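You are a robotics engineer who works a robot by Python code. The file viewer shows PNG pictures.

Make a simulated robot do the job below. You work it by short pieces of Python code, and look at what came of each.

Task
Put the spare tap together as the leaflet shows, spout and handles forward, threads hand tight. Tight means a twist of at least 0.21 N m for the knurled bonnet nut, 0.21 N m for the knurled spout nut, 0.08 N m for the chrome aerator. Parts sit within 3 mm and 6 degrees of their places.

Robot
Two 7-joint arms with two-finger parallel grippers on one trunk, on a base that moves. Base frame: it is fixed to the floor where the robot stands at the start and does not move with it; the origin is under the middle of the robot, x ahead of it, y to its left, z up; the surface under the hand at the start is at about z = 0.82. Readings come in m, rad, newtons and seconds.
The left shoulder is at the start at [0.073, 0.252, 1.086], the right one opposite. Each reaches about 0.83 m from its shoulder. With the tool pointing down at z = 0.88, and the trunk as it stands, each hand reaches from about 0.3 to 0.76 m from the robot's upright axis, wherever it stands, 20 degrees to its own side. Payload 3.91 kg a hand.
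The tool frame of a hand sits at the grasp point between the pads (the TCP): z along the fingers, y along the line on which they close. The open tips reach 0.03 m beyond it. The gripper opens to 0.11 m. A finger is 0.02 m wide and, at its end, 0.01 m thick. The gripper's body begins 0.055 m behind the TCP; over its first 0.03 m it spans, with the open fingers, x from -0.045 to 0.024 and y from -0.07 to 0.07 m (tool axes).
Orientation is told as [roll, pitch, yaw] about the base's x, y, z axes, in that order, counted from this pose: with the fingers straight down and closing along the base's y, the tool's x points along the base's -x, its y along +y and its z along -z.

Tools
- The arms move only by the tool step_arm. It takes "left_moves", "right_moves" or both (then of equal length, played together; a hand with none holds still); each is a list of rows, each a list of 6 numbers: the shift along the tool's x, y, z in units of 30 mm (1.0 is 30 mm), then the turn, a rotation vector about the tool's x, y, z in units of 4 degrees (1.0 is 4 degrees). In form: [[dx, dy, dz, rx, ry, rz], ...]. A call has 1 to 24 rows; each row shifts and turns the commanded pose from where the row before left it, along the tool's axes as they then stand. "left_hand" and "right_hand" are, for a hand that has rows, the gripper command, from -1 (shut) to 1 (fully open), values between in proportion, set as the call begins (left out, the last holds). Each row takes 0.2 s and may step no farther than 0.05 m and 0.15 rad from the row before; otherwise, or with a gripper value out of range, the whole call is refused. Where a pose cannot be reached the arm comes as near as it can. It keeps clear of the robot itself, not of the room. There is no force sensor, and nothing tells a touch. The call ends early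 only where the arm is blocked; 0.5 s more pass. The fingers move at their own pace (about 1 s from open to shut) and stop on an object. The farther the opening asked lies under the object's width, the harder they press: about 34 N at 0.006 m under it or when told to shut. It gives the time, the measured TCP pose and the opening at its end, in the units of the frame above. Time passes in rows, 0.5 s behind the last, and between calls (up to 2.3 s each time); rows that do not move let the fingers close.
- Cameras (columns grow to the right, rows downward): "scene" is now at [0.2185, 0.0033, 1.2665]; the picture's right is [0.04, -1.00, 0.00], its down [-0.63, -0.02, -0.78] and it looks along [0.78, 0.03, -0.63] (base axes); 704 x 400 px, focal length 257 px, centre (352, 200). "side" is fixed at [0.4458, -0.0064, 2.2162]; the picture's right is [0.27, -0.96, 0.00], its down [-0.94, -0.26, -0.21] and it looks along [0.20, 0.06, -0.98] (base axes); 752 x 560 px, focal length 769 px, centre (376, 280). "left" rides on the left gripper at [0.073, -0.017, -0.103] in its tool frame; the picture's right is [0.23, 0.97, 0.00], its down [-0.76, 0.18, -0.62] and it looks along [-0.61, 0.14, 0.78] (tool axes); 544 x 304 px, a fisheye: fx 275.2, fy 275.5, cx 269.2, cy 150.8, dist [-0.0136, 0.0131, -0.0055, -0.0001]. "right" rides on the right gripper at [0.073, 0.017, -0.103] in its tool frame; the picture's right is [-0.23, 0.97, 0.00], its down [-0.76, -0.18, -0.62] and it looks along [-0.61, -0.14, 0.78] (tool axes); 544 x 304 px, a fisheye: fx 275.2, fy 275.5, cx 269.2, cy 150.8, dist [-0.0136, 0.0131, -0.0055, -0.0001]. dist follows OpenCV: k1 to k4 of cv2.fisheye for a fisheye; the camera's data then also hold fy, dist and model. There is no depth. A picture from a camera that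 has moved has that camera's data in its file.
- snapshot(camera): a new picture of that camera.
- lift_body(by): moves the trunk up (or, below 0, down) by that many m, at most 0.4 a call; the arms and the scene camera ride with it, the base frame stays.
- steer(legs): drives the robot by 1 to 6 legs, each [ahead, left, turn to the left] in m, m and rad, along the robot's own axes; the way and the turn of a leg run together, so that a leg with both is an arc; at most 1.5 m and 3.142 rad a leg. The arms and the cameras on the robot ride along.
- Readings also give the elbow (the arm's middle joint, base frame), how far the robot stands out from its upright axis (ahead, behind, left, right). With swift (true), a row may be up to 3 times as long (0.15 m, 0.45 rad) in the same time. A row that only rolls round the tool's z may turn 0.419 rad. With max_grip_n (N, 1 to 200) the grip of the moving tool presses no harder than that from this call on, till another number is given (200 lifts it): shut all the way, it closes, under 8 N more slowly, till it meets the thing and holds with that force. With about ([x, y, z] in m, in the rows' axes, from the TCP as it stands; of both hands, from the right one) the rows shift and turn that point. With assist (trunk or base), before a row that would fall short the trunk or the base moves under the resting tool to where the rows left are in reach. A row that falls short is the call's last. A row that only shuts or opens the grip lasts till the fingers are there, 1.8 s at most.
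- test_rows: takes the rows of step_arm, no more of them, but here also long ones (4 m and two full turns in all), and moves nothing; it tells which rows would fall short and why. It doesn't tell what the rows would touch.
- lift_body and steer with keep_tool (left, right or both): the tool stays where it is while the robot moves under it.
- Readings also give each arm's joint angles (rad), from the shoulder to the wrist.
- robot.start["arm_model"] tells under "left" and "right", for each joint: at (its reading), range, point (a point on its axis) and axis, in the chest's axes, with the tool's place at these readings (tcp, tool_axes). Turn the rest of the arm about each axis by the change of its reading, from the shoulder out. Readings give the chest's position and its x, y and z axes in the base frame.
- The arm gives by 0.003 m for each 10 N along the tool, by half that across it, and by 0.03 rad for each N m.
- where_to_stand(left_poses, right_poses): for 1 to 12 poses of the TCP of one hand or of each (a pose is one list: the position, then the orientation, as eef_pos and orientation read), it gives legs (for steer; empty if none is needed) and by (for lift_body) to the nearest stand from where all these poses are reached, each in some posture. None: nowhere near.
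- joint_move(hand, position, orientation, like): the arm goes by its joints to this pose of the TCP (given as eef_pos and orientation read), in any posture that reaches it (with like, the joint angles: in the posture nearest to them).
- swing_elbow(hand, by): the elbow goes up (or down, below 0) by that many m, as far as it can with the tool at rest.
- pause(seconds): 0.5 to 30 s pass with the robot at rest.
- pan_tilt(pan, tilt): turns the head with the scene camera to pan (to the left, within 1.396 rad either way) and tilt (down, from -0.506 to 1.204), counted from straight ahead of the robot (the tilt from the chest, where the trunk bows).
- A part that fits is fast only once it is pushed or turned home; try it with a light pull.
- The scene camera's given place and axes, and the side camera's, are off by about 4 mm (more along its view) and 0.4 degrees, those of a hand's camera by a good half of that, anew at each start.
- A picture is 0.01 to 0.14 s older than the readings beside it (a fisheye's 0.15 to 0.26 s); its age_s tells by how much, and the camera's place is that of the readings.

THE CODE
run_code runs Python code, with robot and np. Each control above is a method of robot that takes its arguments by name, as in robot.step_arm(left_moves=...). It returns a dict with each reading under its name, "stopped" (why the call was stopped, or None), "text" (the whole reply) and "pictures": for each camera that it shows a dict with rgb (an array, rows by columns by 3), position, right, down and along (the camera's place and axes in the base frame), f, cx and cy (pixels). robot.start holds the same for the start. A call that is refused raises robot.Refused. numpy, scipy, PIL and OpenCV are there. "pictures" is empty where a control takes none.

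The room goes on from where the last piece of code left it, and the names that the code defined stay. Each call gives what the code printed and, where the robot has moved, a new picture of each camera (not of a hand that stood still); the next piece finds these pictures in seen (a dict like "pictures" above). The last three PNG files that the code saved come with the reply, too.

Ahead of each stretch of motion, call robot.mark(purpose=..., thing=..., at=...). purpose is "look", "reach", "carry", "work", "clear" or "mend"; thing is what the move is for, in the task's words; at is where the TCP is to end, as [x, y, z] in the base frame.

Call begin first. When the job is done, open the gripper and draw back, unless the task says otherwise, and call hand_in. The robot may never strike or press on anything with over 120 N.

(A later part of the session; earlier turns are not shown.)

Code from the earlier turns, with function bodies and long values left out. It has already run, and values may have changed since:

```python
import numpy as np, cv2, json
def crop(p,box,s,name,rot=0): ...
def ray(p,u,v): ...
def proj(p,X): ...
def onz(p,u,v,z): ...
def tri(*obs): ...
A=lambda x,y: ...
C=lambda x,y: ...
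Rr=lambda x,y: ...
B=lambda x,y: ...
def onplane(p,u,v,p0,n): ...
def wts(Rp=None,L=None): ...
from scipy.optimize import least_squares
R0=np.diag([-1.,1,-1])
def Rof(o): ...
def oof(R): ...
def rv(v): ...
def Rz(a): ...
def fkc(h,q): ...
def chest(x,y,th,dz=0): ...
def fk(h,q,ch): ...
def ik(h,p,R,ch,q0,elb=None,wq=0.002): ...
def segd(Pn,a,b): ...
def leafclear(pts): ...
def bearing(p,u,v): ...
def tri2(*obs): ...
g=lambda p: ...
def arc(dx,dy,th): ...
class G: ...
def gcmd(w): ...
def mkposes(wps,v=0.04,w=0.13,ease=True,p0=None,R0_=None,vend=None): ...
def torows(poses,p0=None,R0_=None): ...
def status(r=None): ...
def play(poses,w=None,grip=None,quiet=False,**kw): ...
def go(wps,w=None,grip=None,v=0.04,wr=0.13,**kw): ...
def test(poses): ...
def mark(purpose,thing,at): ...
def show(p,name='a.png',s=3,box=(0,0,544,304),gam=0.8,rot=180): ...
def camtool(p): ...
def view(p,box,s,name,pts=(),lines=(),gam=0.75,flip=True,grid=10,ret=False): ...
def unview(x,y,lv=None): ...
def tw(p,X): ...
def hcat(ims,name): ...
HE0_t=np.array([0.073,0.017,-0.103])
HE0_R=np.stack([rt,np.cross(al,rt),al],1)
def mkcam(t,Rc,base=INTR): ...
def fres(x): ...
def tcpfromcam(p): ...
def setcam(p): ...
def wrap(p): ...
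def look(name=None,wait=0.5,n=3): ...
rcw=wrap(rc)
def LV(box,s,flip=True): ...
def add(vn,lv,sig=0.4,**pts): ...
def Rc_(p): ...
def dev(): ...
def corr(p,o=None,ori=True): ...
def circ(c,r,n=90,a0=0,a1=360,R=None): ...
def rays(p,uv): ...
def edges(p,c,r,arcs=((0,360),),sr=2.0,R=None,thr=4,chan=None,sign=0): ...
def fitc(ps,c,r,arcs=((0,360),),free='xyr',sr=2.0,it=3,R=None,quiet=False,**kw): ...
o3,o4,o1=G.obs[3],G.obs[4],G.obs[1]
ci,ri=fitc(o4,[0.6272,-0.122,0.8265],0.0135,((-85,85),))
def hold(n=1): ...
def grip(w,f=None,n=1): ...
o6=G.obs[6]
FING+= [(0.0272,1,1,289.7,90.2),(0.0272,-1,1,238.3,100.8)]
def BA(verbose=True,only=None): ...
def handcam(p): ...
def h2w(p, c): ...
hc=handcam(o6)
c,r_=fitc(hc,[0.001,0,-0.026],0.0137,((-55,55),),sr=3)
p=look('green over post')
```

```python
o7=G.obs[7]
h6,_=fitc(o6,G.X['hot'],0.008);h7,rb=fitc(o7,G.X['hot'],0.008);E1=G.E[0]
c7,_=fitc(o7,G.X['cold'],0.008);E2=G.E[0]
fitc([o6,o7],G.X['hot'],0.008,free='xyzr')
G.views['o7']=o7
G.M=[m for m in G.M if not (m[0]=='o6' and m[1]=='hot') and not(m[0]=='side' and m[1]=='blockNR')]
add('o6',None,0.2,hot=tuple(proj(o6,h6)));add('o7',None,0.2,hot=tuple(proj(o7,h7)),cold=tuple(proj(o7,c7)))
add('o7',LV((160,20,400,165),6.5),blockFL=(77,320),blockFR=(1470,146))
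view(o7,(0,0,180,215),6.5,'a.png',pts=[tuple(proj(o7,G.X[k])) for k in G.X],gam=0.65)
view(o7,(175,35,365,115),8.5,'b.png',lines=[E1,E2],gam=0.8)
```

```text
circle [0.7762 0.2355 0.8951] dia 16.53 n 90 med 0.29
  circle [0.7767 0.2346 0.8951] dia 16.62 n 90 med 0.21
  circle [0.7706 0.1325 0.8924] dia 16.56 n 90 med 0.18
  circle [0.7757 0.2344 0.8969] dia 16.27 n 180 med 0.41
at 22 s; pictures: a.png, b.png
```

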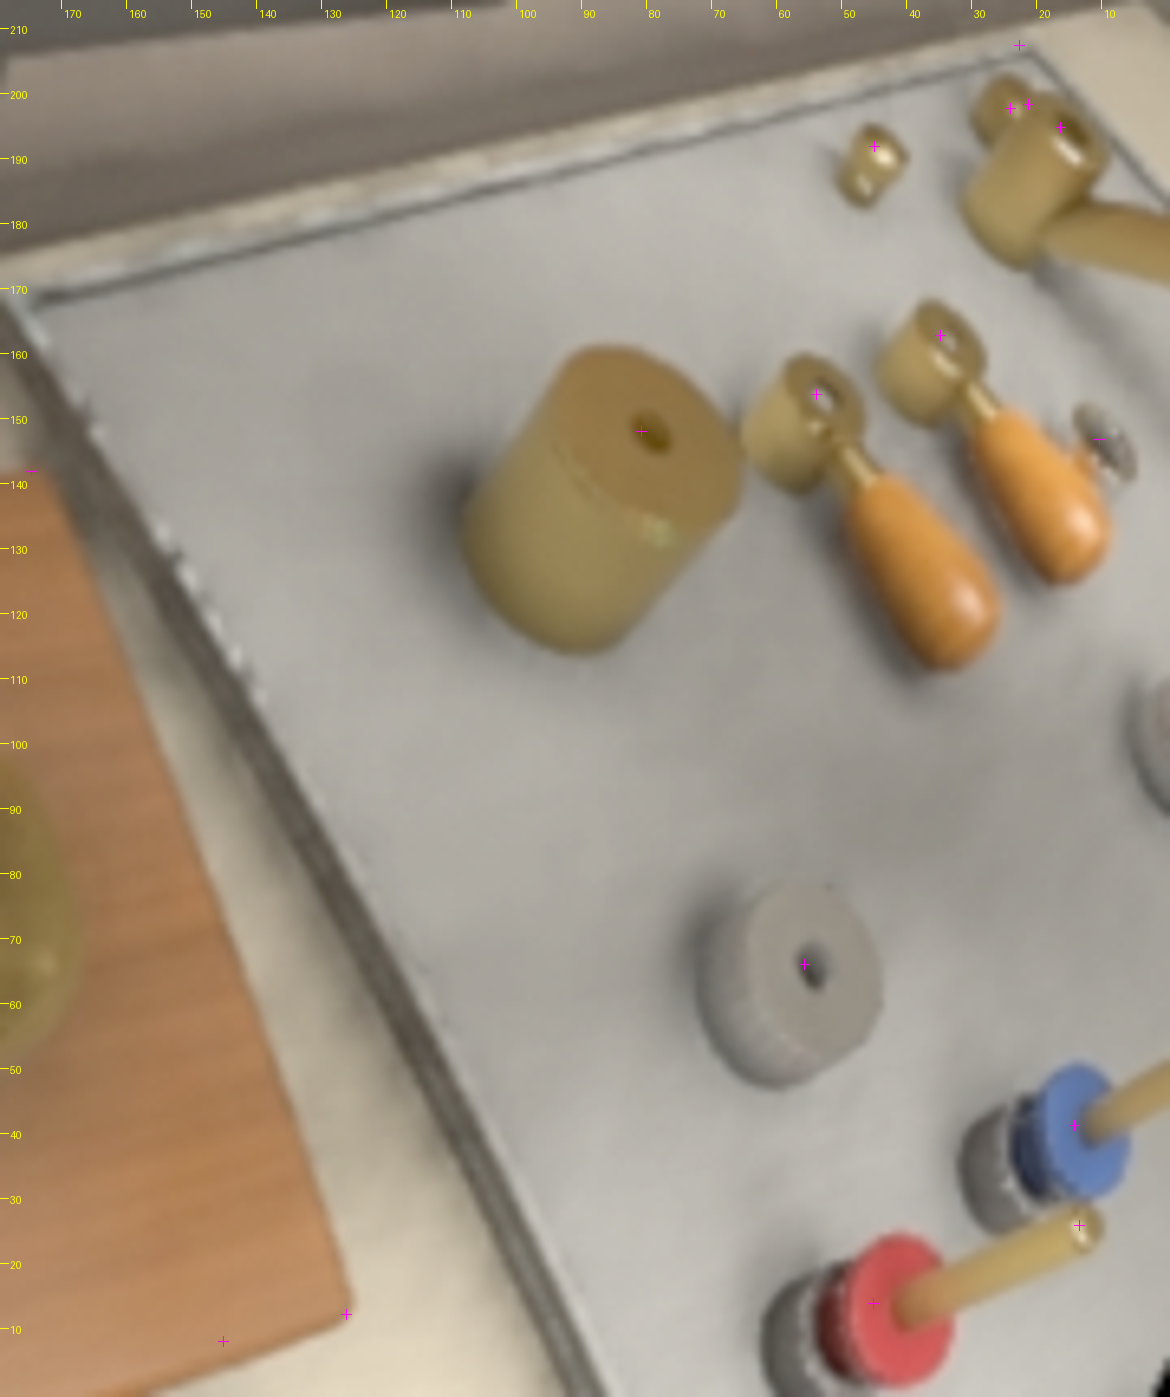

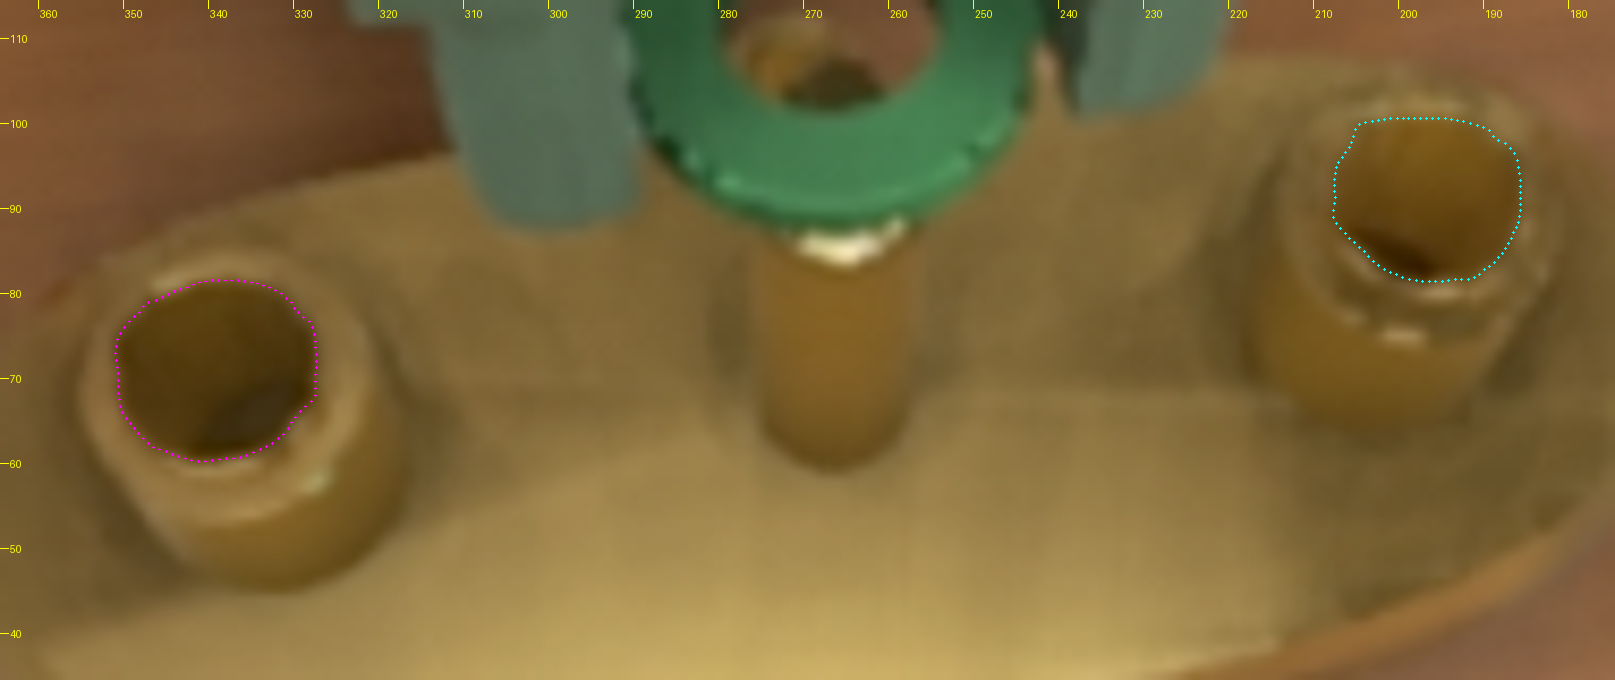

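```python
add('o7',LV((0,0,180,215),6.5),cov1=(651,432),nut1=(813,964),h1=(824,395),h2=(948,339),sphub=(1073,131),redstem=(1087,1227),blockNR=(356,1315),trayFR=(1031,50))
G.eqz=[('hot','cold'),('blockFL','blockFR'),('blockNL','blockNR'),('blockFR','blockNR'),('cov1','cov2'),('nut1','nut2'),('h1','h2'),('redstem','bluestem'),('blk1','blk2'),('wash1','wash2'),('s1','s2'),('redcap','bluecap')]
import inspect
def BA(verbose=True,only=None):
    names=sorted({m[1] for m in G.M if sum(x[1]==m[1] for x in G.M)>=2})
    M=[m for m in G.M if m[1] in names]
    X0={n:G.X[n] if n in G.X else tri(*[(G.views[m[0]],m[2],m[3]) for m in M if m[1]==n])[0] for n in names}
    used=sorted({m[0] for m in M});ex=used
    byv={vn:[m for m in M if m[0]==vn] for vn in used}
    idx={vn:[names.index(m[1]) for m in byv[vn]] for vn in used};UV={vn:np.array([m[2:4] for m in byv[vn]]) for vn in used};SG={vn:np.array([m[4] for m in byv[vn]])[:,None] for vn in used}
    n0=8+6*len(ex)
    def cam(x,vn):
        p=G.views[vn];i=8+6*ex.index(vn)
        if 'Rn' in p:
            Rn=rv(x[i+3:i+6])@p['Rn'];return mkcam(p['t']+x[i:i+3]+Rn@(HE0_t+x[:3]),Rn@HE0_R@rv(x[3:6]))
        return mkcam(p['position']+x[i:i+3],Rc_(p)@rv(x[i+3:i+6]),dict(f=p['f'],cx=p['cx']-0.5,cy=p['cy']-0.5))
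    def f(x):
        X=x[n0:].reshape(-1,3);r=[fres(x[:8])]
        for j,vn in enumerate(used):
            r.append(((np.atleast_2d(proj(cam(x,vn),X[idx[vn]]))-UV[vn])/SG[vn]).ravel())
            i=8+6*j;a,b=(0.005,0.007) if vn in('side','scene') else (0.003,0.006) if vn in G.loose else (0.0007,0.002)
            r.append(x[i:i+3]/a);r.append(x[i+3:i+6]/b)
        r.append([(X[names.index(k)][2]-z)/sg for k,(z,sg) in G.zc.items() if k in names])
        r.append([(X[names.index(a)][2]-X[names.index(b)][2])/0.0002 for a,b in G.eqz if a in names and b in names])
        return np.concatenate(r)
    x0=np.concatenate([G.dt,G.dr,[0.0094,0.0004],np.zeros(6*len(ex)),np.array([X0[n] for n in names]).ravel()])
    s=least_squares(f,x0,x_scale=0.001,max_nfev=8)
    s=least_squares(f,s.x,loss='soft_l1',f_scale=2,x_scale=0.001,max_nfev=8)
    cov=np.linalg.inv(s.jac.T@s.jac);sg=np.sqrt(np.diag(cov))
    G.dt,G.dr=s.x[:3].copy(),s.x[3:6].copy();G.X.update(zip(names,s.x[n0:].reshape(-1,3)));G.cams={vn:cam(s.x,vn) for vn in used}
    for p in G.obs+[rcw]: setcam(p)
    for vn in used:
        if 'Rn' in G.views[vn]: G.views[vn].update(G.cams[vn])
    print('dt',G.dt*1000,sg[:3]*1000,'dr',G.dr*1000,sg[3:6]*1000,'fing',s.x[6:8],'rms',np.sqrt(np.mean(s.fun**2)))
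    if verbose:
        for j,vn in enumerate(ex): print(vn,(s.x[8+6*j:14+6*j]*1000).round(1))
    for i,n in enumerate(names):
        if (only and n in only) or (verbose and not only): print(n,G.X[n],(sg[n0+3*i:n0+3*i+3]*1000).round(1),[(m[0],round(float(np.linalg.norm(proj(G.cams[m[0]],G.X[n])-m[2:4])),1)) for m in M if m[1]==n and np.linalg.norm(proj(G.cams[m[0]],G.X[n])-m[2:4])>0.9])
BA()
mid=(G.X['hot']+G.X['cold'])/2;print('mid',mid,np.linalg.norm(G.X['hot']-G.X['cold']))
pb,pr=fitc(o7,[mid[0],mid[1],0.868],0.0067,((100,260),),free='yzr',sr=3)
hb,hr=fitc(o7,[*G.X['hot'][:2],0.868],0.012,((130,280),),free='zr',sr=3)
fitc(o6,pb,0.0067,((130,280),),free='xyr',sr=3)
fitc(o6,hb,0.012,((140,290),),free='zr',sr=3)
hc=handcam(o7);c,r_=fitc(hc,[0.0,0,-0.026],0.0139,((-55,55),),sr=3);c2,r2=fitc(hc,c-[0,0,0.004],0.007,((-60,60),),sr=2)
print('ring in world',h2w(o7,c2))
view(o7,(175,35,365,135),8.5,'b.png',lines=[proj(o7,circ(pb,pr,40)),proj(o7,circ(hb,hr,40)),proj(o7,circ([mid[0],mid[1],G.X['post'][2]],0.004,30))],gam=0.8)
```

```text
dt [ 3.6491  1.5659 -2.4189] [0.4544 0.2724 0.6325] dr [-4.8008  2.0417  1.0565] [1.86   1.5204 1.3045] fing [0.0095 0.0008] rms 0.5038339790375603
o0 [ 0.3 -0.4 -0.3 -0.3  0.5 -1.2]
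o1 [-0.5 -0.1  0.  -0.1 -3.2  0.7]
o3 [-0.8 -0.4 -0.1  0.2 -0.2 -0.4]
o4 [ 0.2  0.1 -0.1 -1.4 -0.   0.3]
o6 [-0.2 -0.3  0.4 -1.  -0.6 -0.9]
o7 [ 0.1  0.7 -0.3  0.6 -0.2  2.6]
rc [ 0.2  0.3  0.3  1.7 -1.1 -0.2]
scene [ 1.2 -0.2  2.5 -1.1  2.2 -3.9]
side [ 2.1 -0.5  2.1 -0.3 -3.   0.5]
aer [ 0.7793 -0.2267  0.8397] [1.  1.1 1.4] []
blk1 [ 0.5858 -0.0166  0.8358] [0.6 0.8 1.3] []
blk2 [ 0.5893 -0.0764  0.8358] [0.6 0.5 1.3] []
blockFL [0.8512 0.2887 0.8507] [1.  0.8 0.9] []
blockFR [0.8353 0.0716 0.8507] [0.9 0.7 0.9] []
blockNL [0.7135 0.2983 0.8507] [0.8 0.8 0.9] []
blockNR [0.6974 0.0807 0.8507] [0.6 0.5 0.8] [('o6', 1.2)]
bluecap [0.6207 0.0072 0.8424] [0.6 0.6 1. ] []
bluestem [ 0.6587 -0.0713  0.8905] [0.6 0.5 0.8] []
cold [0.7705 0.1336 0.8929] [0.7 0.5 1. ] []
cov1 [ 0.8055 -0.0395  0.8654] [0.8 0.7 0.9] []
cov2 [ 0.6741 -0.2599  0.8654] [0.8 0.8 0.9] []
green [ 0.6248 -0.122   0.8302] [0.5 0.5 0.3] []
h1 [ 0.8126 -0.1212  0.8452] [0.9 0.8 1. ] []
h2 [ 0.8168 -0.1805  0.8452] [0.9 0.9 1. ] []
hot [0.7776 0.2358 0.893 ] [0.8 0.6 1.1] []
knob [ 0.8759 -0.2202  0.8433] [1.7 1.2 3. ] []
nut1 [ 0.7125 -0.0336  0.8411] [0.6 0.5 0.9] []
nut2 [ 0.7063 -0.1932  0.8411] [0.8 0.8 0.9] []
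post [0.7734 0.1847 0.9258] [1.  0.6 1.3] [('side', 1.1)]
redcap [ 0.7463 -0.3698  0.8424] [1.3 1.2 1. ] []
redstem [ 0.6547 -0.0115  0.8905] [0.6 0.5 0.8] []
rodsock [0.797  0.1819 0.8906] [1.1 0.7 1.4] []
rodtop [ 0.7891 -0.354   0.9127] [1.5 1.3 2.5] []
s1 [ 0.5933 -0.1362  0.8359] [0.7 0.5 1.4] []
s2 [ 0.5971 -0.1955  0.8359] [0.7 0.9 1.4] []
s3 [ 0.6025 -0.2654  0.8358] [0.7 1.1 1.2] []
sphub [ 0.8526 -0.2739  0.8664] [1.1 1.2 1.3] []
spnut [ 0.8848 -0.3188  0.8382] [1.8 1.5 3.1] []
trayFL [0.8891 0.0476 0.8278] [1.6 0.9 2.1] []
trayFR [ 0.9197 -0.3895  0.8262] [1.4 1.5 1.6] []
trayNL [0.5344 0.0231 0.8283] [1.1 0.9 3. ] []
trayNR [ 0.5649 -0.4149  0.8275] [1.3 1.6 2.9] []
wash1 [ 0.6668 -0.3251  0.8267] [0.9 1.  1.1] []
wash2 [ 0.8948 -0.3606  0.8266] [1.4 1.3 1.1] []
mid [0.7741 0.1847 0.893 ] 0.10245353201051619
  circle [0.7741 0.1846 0.8695] dia 14.45 n 40 med 0.06
  circle [0.7776 0.2358 0.8733] dia 27.98 n 27 med 0.19
  circle [0.7737 0.1842 0.8695] dia 13.89 n 37 med 0.12
  circle [0.7776 0.2358 0.8689] dia 25.21 n 25 med 0.25
  circle [-0.0003 -0.0004 -0.026 ] dia 27.43 n 26 med 0.16
  circle [-0.0009 -0.0003 -0.03  ] dia 15.16 n 28 med 0.11
ring in world [0.7738 0.1852 0.9332]
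at 22 s; pictures: b.png
```

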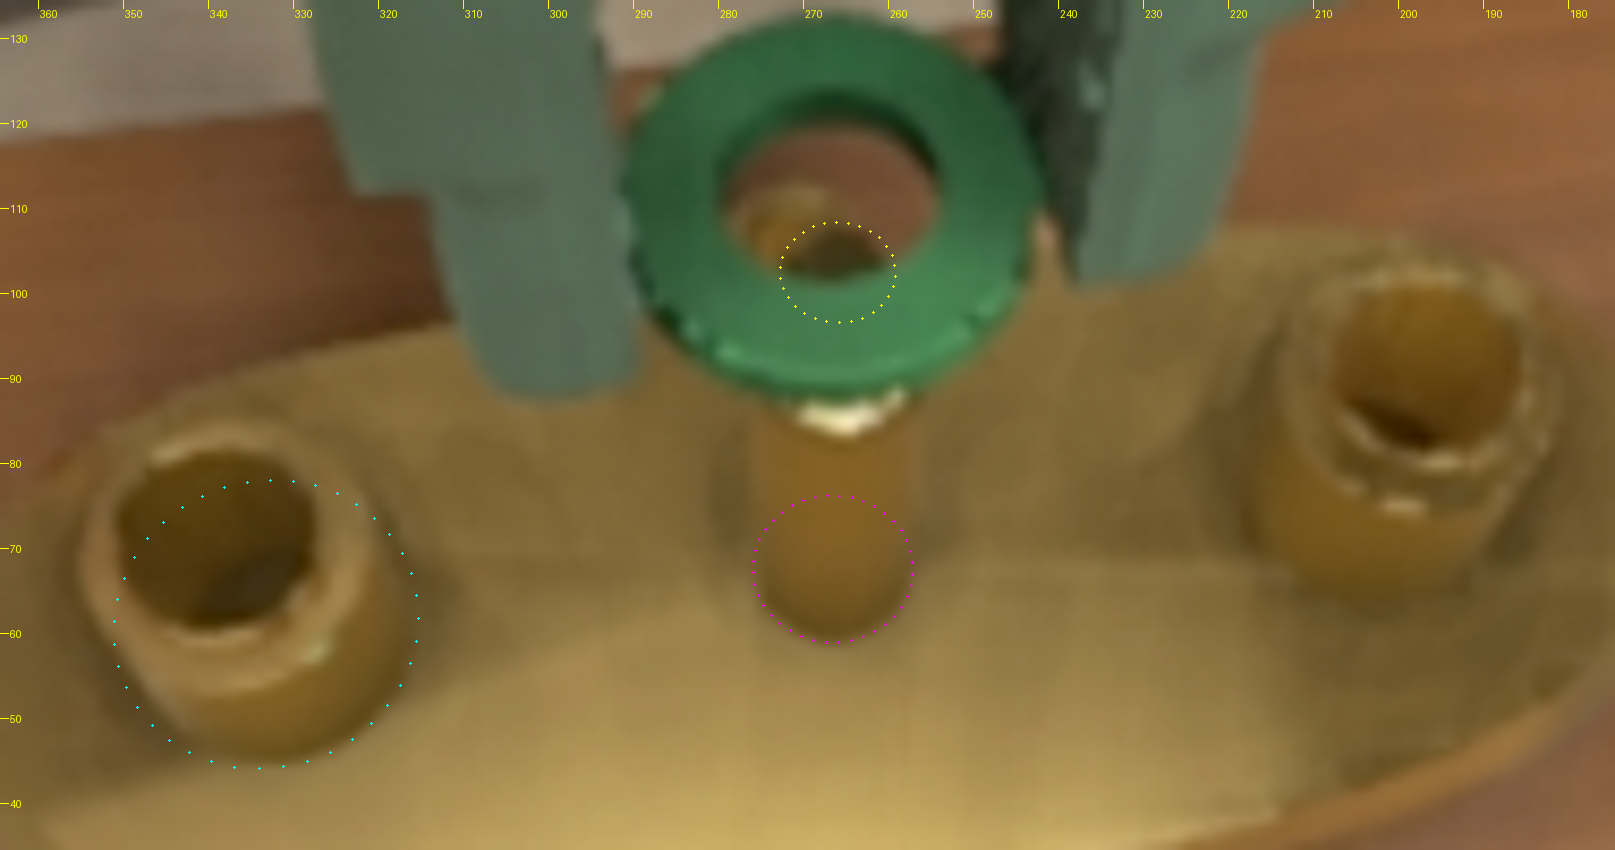

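```python
go([(G.p+[0,-0.0005,-0.012],None),(G.p+[0,-0.0005,-0.034],None)],v=0.007)
p=look('green on post')
view(p,(175,45,365,155),8.5,'b.png',pts=[tuple(proj(p,G.X[k])) for k in G.X],gam=0.8)
```

```text
t 24.2 pos [0.7753 0.1859 0.9299] ori [-0.001, 0.0, 0.004] w 0.0272 | err mm [0.7 0.5 1.1] mrad [-1.  0. -0.] 
   q [1.721, 1.236, -0.935, 1.358, -1.752, 1.806, -1.841] elb [0.6665, -0.0918, 1.0543] chest [0.091, -0.0563, 1.0982] 
obs 8 green on post tcp [0.7753 0.1844 0.9292] ori [-0.0002 -0.001   0.0058] dev mm [ 0.7 -1.   0.4] w 0.0272
at 25 s; pictures: scene, right, side, b.png
```

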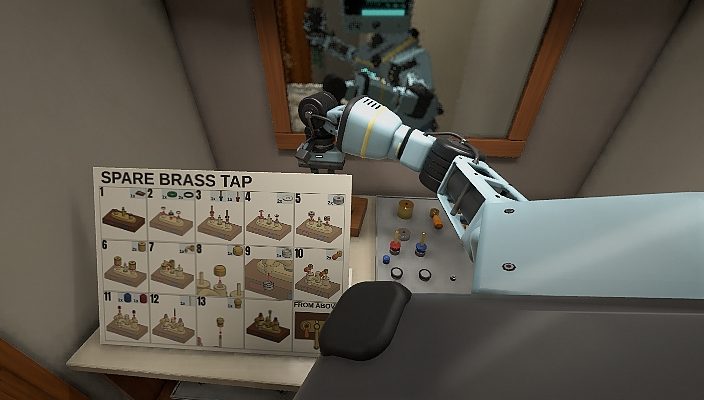

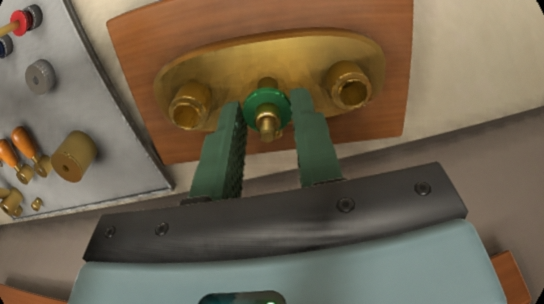

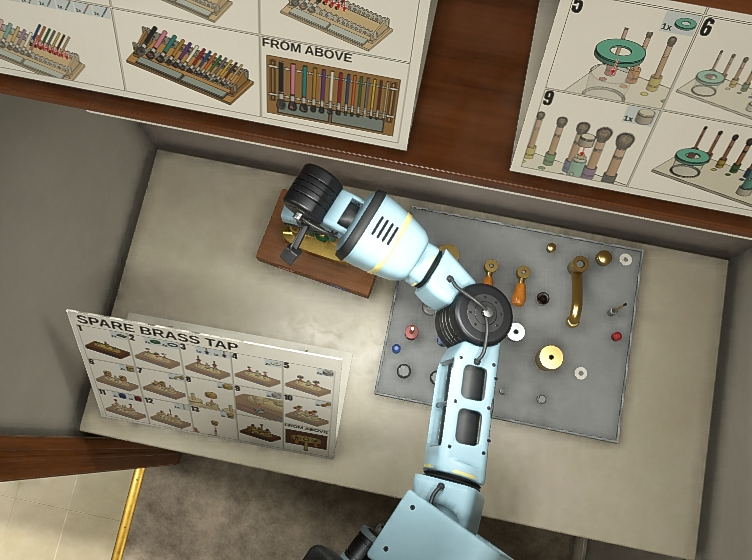

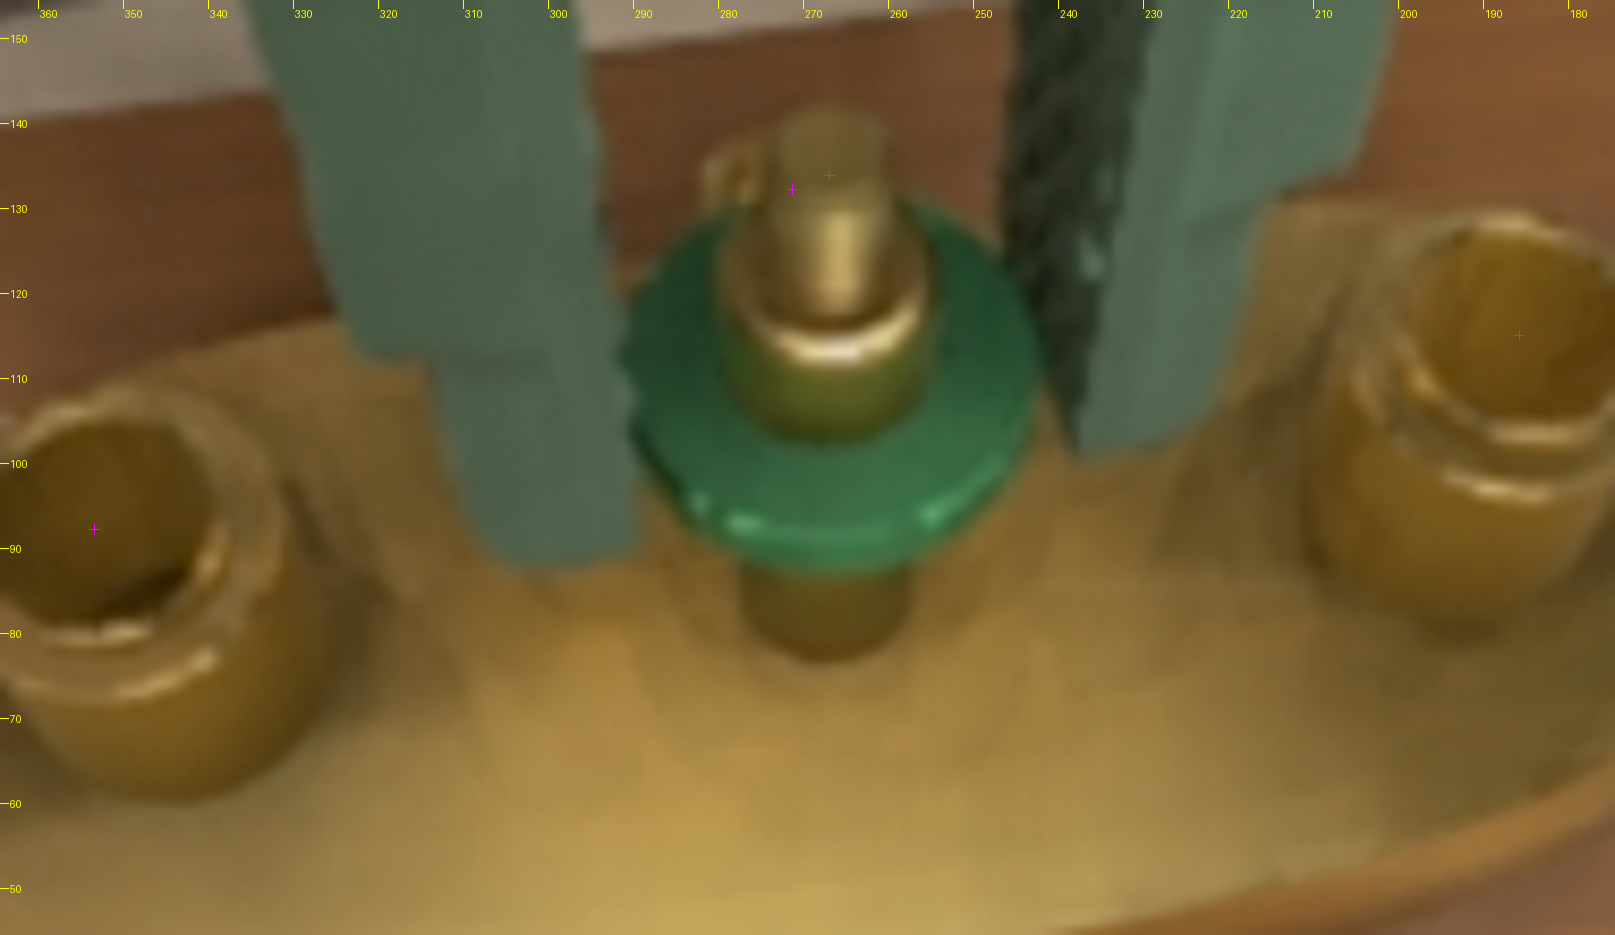

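```python
o8=p
go([(G.p+[-0.0003,0,-0.0325],None)],v=0.01)
p=look('green seated')
view(p,(145,45,395,175),6.5,'b.png',pts=[tuple(proj(p,G.X[k])) for k in G.X],gam=0.8)
```

```text
t 26.0 pos [0.7744 0.1842 0.9016] ori [0.003, -0.002, 0.004] w 0.0271 | err mm [ 0.1 -1.2  5.3] mrad [ 3. -2. -0.] 
   q [1.656, 1.246, -0.946, 1.368, -1.749, 1.73, -1.838] elb [0.6658, -0.101, 1.0463] chest [0.0919, -0.0554, 1.0968] 
obs 9 green seated tcp [0.7739 0.1845 0.9   ] ori [ 0.0016 -0.0011  0.0047] dev mm [-0.4 -0.9  3.6] w 0.0271
at 26 s; pictures: scene, right, side, b.png
```

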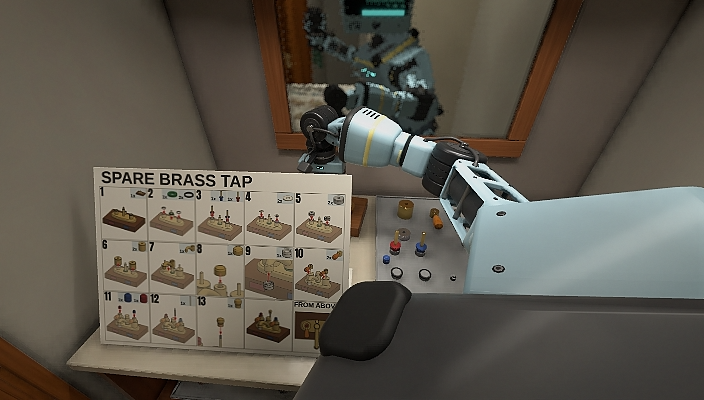

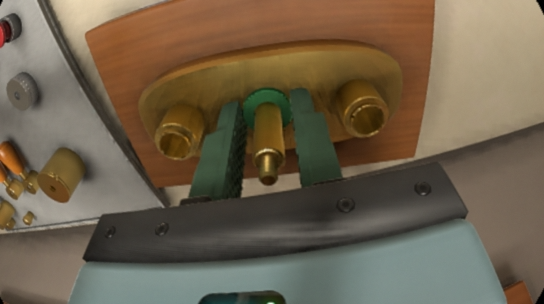

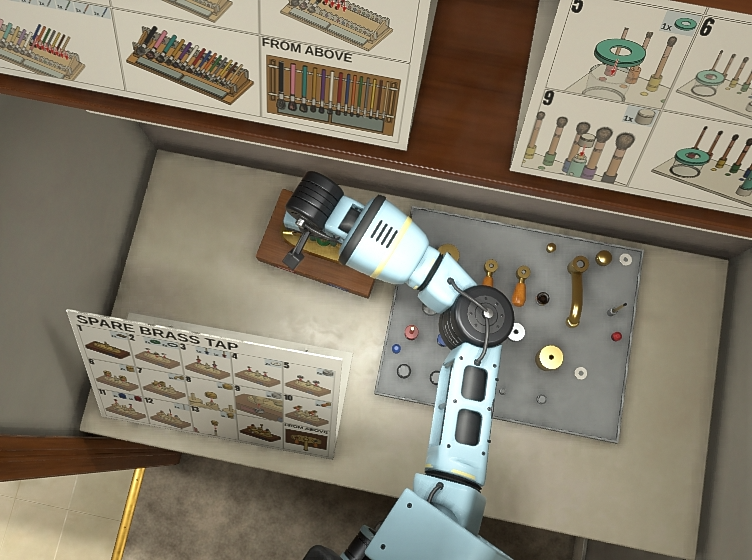

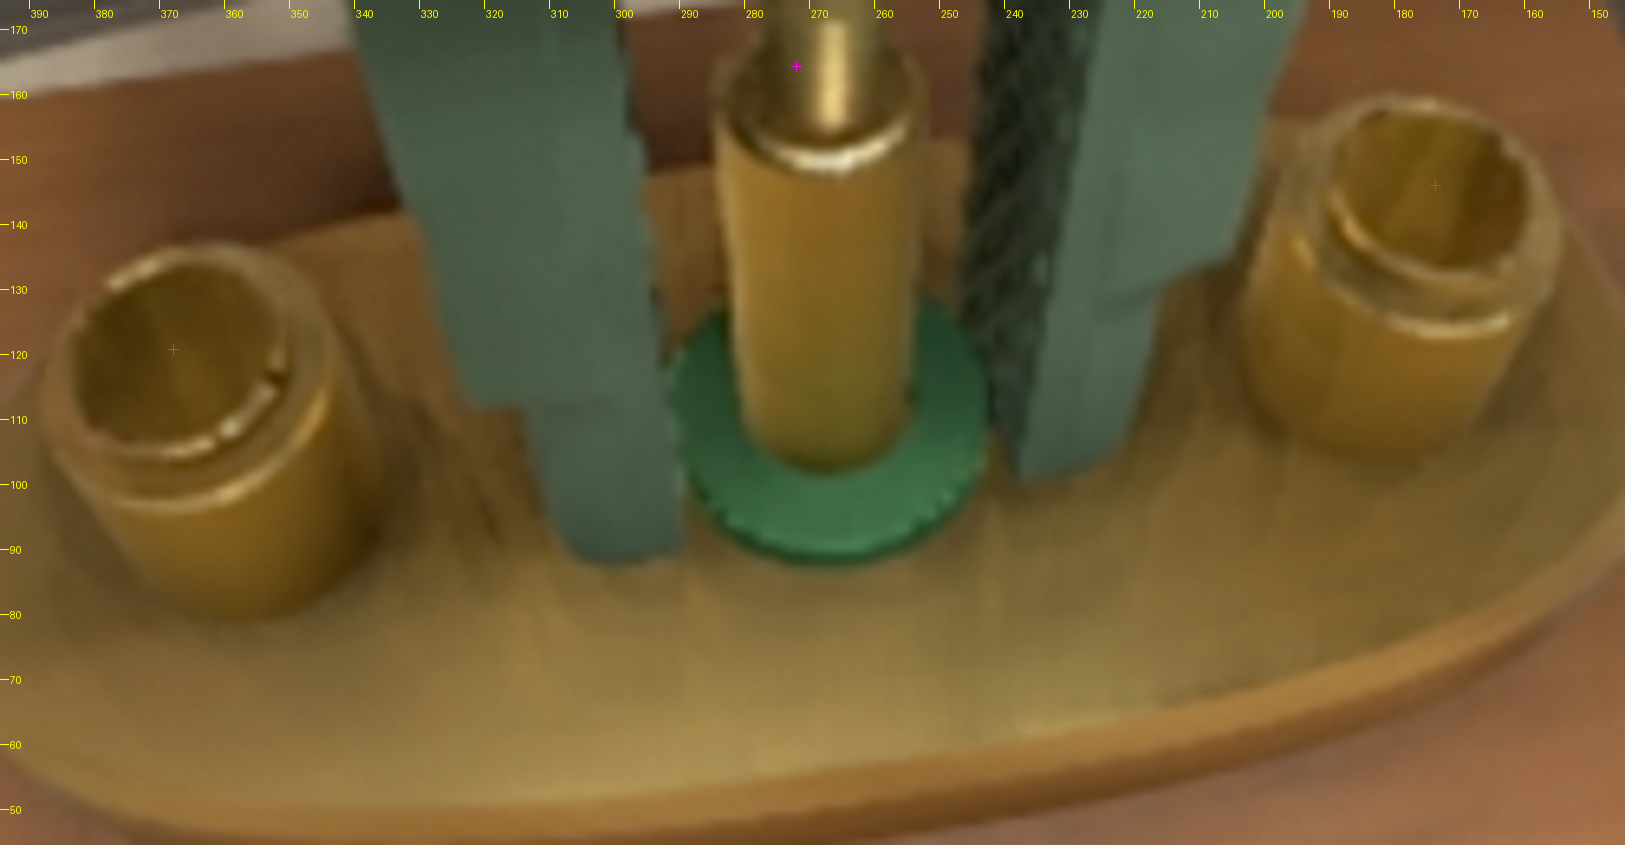

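```python
o9=p
G.views.update(o8=o8,o9=o9)
for vn in ('o8','o9'):
    q=G.views[vn]
    for k in ('hot','cold'):
        c_,r_=fitc(q,G.X[k],0.0083,sign=1,sr=2.5);add(vn,None,0.25,**{k:tuple(proj(q,c_))})
view(o9,(0,0,544,230),3,'a.png',pts=[tuple(proj(o9,G.X[k])) for k in G.X],gam=0.7)
L=[proj(o9,circ([*G.X[k][:2],z],r,50)) for k in('hot','cold') for z,r in ((0.893,0.0098),(0.8895,0.0125),(0.8697,0.0125))]
a=view(o9,(330,72,400,145),11,'',lines=L,gam=0.8,ret=True);b=view(o9,(145,95,215,168),11,'',lines=L,gam=0.8,ret=True);hcat([a,b],'b.png')
fitc(o4,G.X['blk2'],0.0125,sr=3);fitc(o4,G.X['blk2'],0.0093,sr=2,sign=-1);fitc(o4,G.X['blk1'],0.0093,sr=2,sign=-1)
view(o4,(305,0,485,75),9,'c.png',gam=0.55)
```

```text
circle [0.7782 0.2357 0.893 ] dia 16.76 n 90 med 0.23
  circle [0.7712 0.1331 0.8929] dia 16.59 n 77 med 0.16
  circle [0.7774 0.236  0.893 ] dia 16.74 n 88 med 0.27
  circle [0.7702 0.1336 0.8929] dia 16.60 n 84 med 0.22
  circle [ 0.589  -0.0765  0.8358] dia 26.48 n 90 med 0.24
  circle [ 0.5893 -0.0761  0.8358] dia 18.74 n 86 med 0.18
  circle [ 0.5853 -0.0162  0.8358] dia 19.10 n 85 med 0.12
at 26 s; pictures: a.png, b.png, c.png
```

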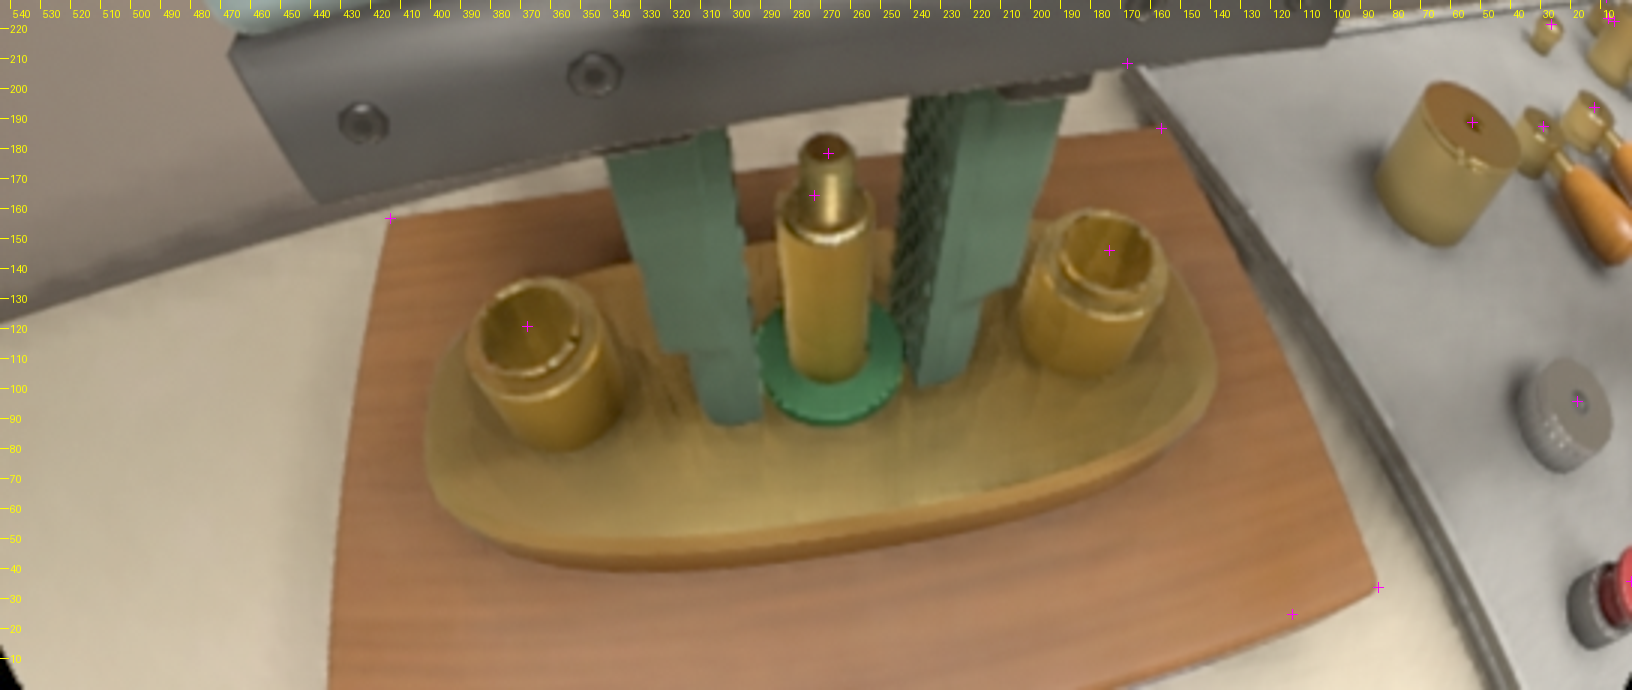

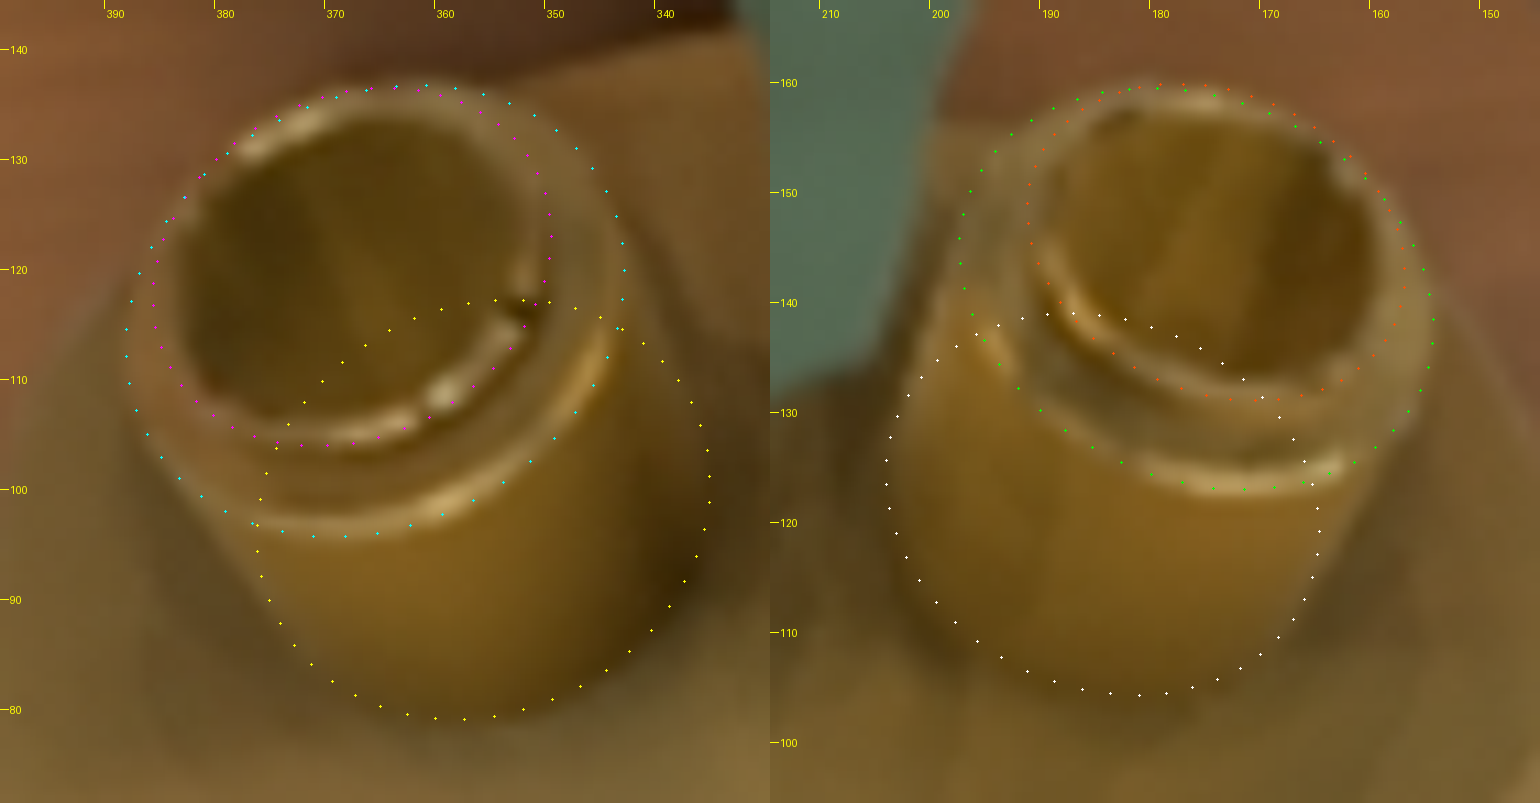

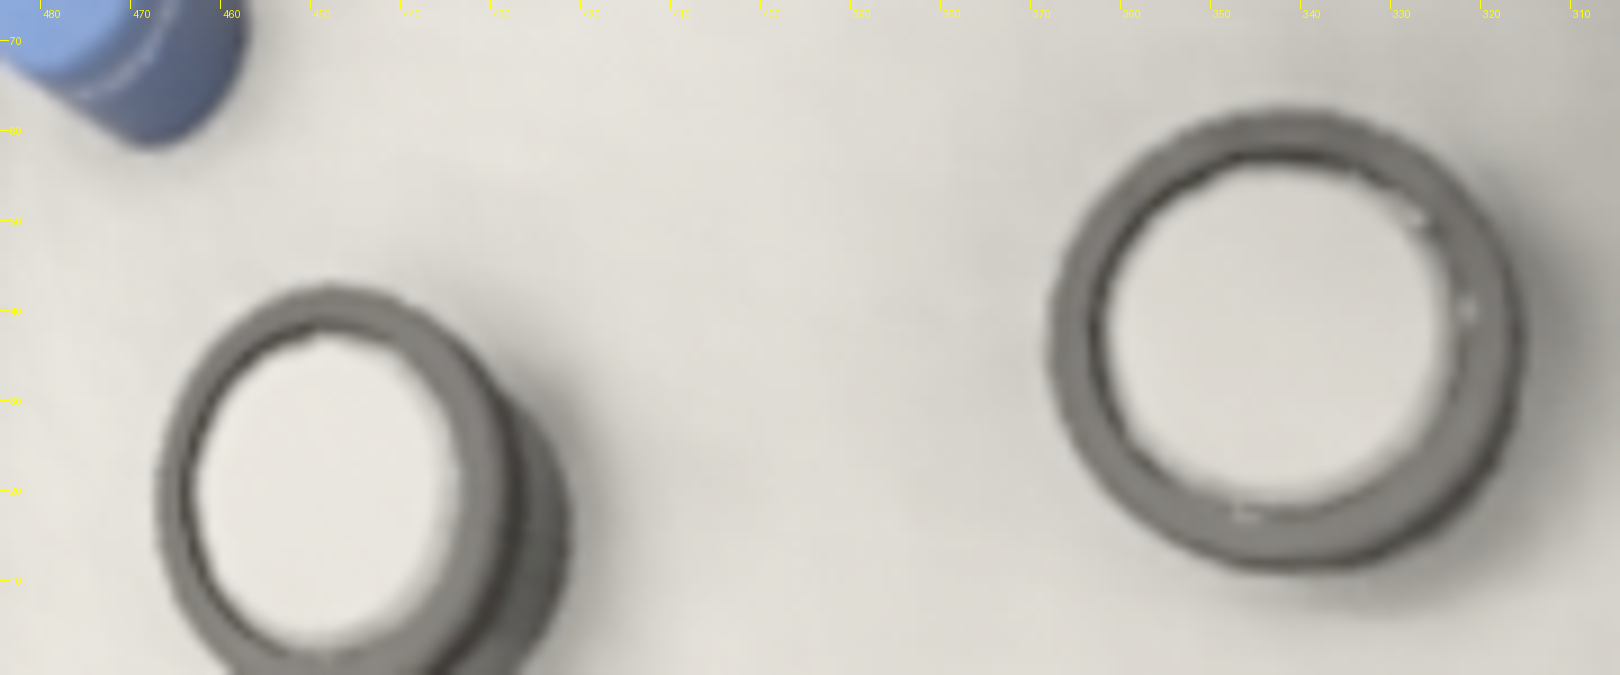

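```python
add('o9',LV((0,0,544,230),3),0.5,blockFL=(390,217),blockFR=(1164,128),blockNR=(1380,588),cov1=(1473,122),nut1=(1581,401),post=(827,152))
BA(verbose=False,only=['hot','cold','post','blk1','blk2','redstem','bluestem'])
ps=mkposes([(G.p+[0,0,0.045],None),([0.765,0.165,0.985],[0,0,0]),([0.68,0.0,0.97],None),([0.605,-0.018,0.935],None),([0.586,-0.0166,0.885],[0,0,0])])
test(ps)
mark('clear','green O-ring',[0.774,0.185,0.97])
play([(G.p+[0,0,0.002],G.R)],w=0.038)
mark('reach','black O-ring',[0.586,-0.0166,0.863])
go([(G.p+[0,0,0.045],None),([0.765,0.165,0.985],[0,0,0]),([0.68,0.0,0.97],None),([0.605,-0.018,0.935],None),([0.586,-0.0166,0.885],[0,0,0])])
p=look('pre blk1')
view(p,(130,40,400,190),6,'a.png',pts=[tuple(proj(p,G.X[k])) for k in G.X],gam=0.7)
```

```text
dt [ 3.6141  1.5299 -2.4299] [0.4465 0.2619 0.6302] dr [-4.5272  2.1649  1.2748] [1.76   1.4454 1.236 ] fing [0.0095 0.0008] rms 0.4987140456871774
blk1 [ 0.5858 -0.0166  0.836 ] [0.6 0.8 1.2] []
blk2 [ 0.5893 -0.0764  0.836 ] [0.6 0.5 1.2] []
bluestem [ 0.6587 -0.0714  0.8907] [0.6 0.5 0.7] []
cold [0.7706 0.1334 0.8927] [0.6 0.4 0.9] []
hot [0.7777 0.2358 0.8928] [0.7 0.4 0.9] []
post [0.7737 0.1847 0.9258] [0.8 0.4 1. ] [('side', 1.2)]
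redstem [ 0.6547 -0.0116  0.8907] [0.5 0.4 0.7] []
every row is in reach
t 27.2 pos [0.7741 0.1843 0.9017] ori [0.005, 0.0, 0.005] w 0.0377 | err mm [-0.2 -1.1  3.4] mrad [5. 0. 1.] 
   q [1.656, 1.246, -0.946, 1.37, -1.747, 1.73, -1.836] elb [0.6658, -0.101, 1.0463] chest [0.0922, -0.0553, 1.0968] 
t 30.3 pos [ 0.5851 -0.0166  0.8879] ori [0.003, 0.0, 0.004] w 0.0382 | err mm [-0.9  0.   2.9] mrad [3. 0. 4.] 
   q [1.653, 2.018, -1.283, 2.463, -1.55, 1.34, -1.429] elb [0.6012, -0.321, 1.1442] chest [0.0914, -0.0566, 1.0975] 
obs 10 pre blk1 tcp [ 0.586  -0.0166  0.8852] ori [0.0025 0.0003 0.0027] dev mm [0.  0.  0.2] w 0.0382
at 31 s; pictures: scene, right, side, a.png
```

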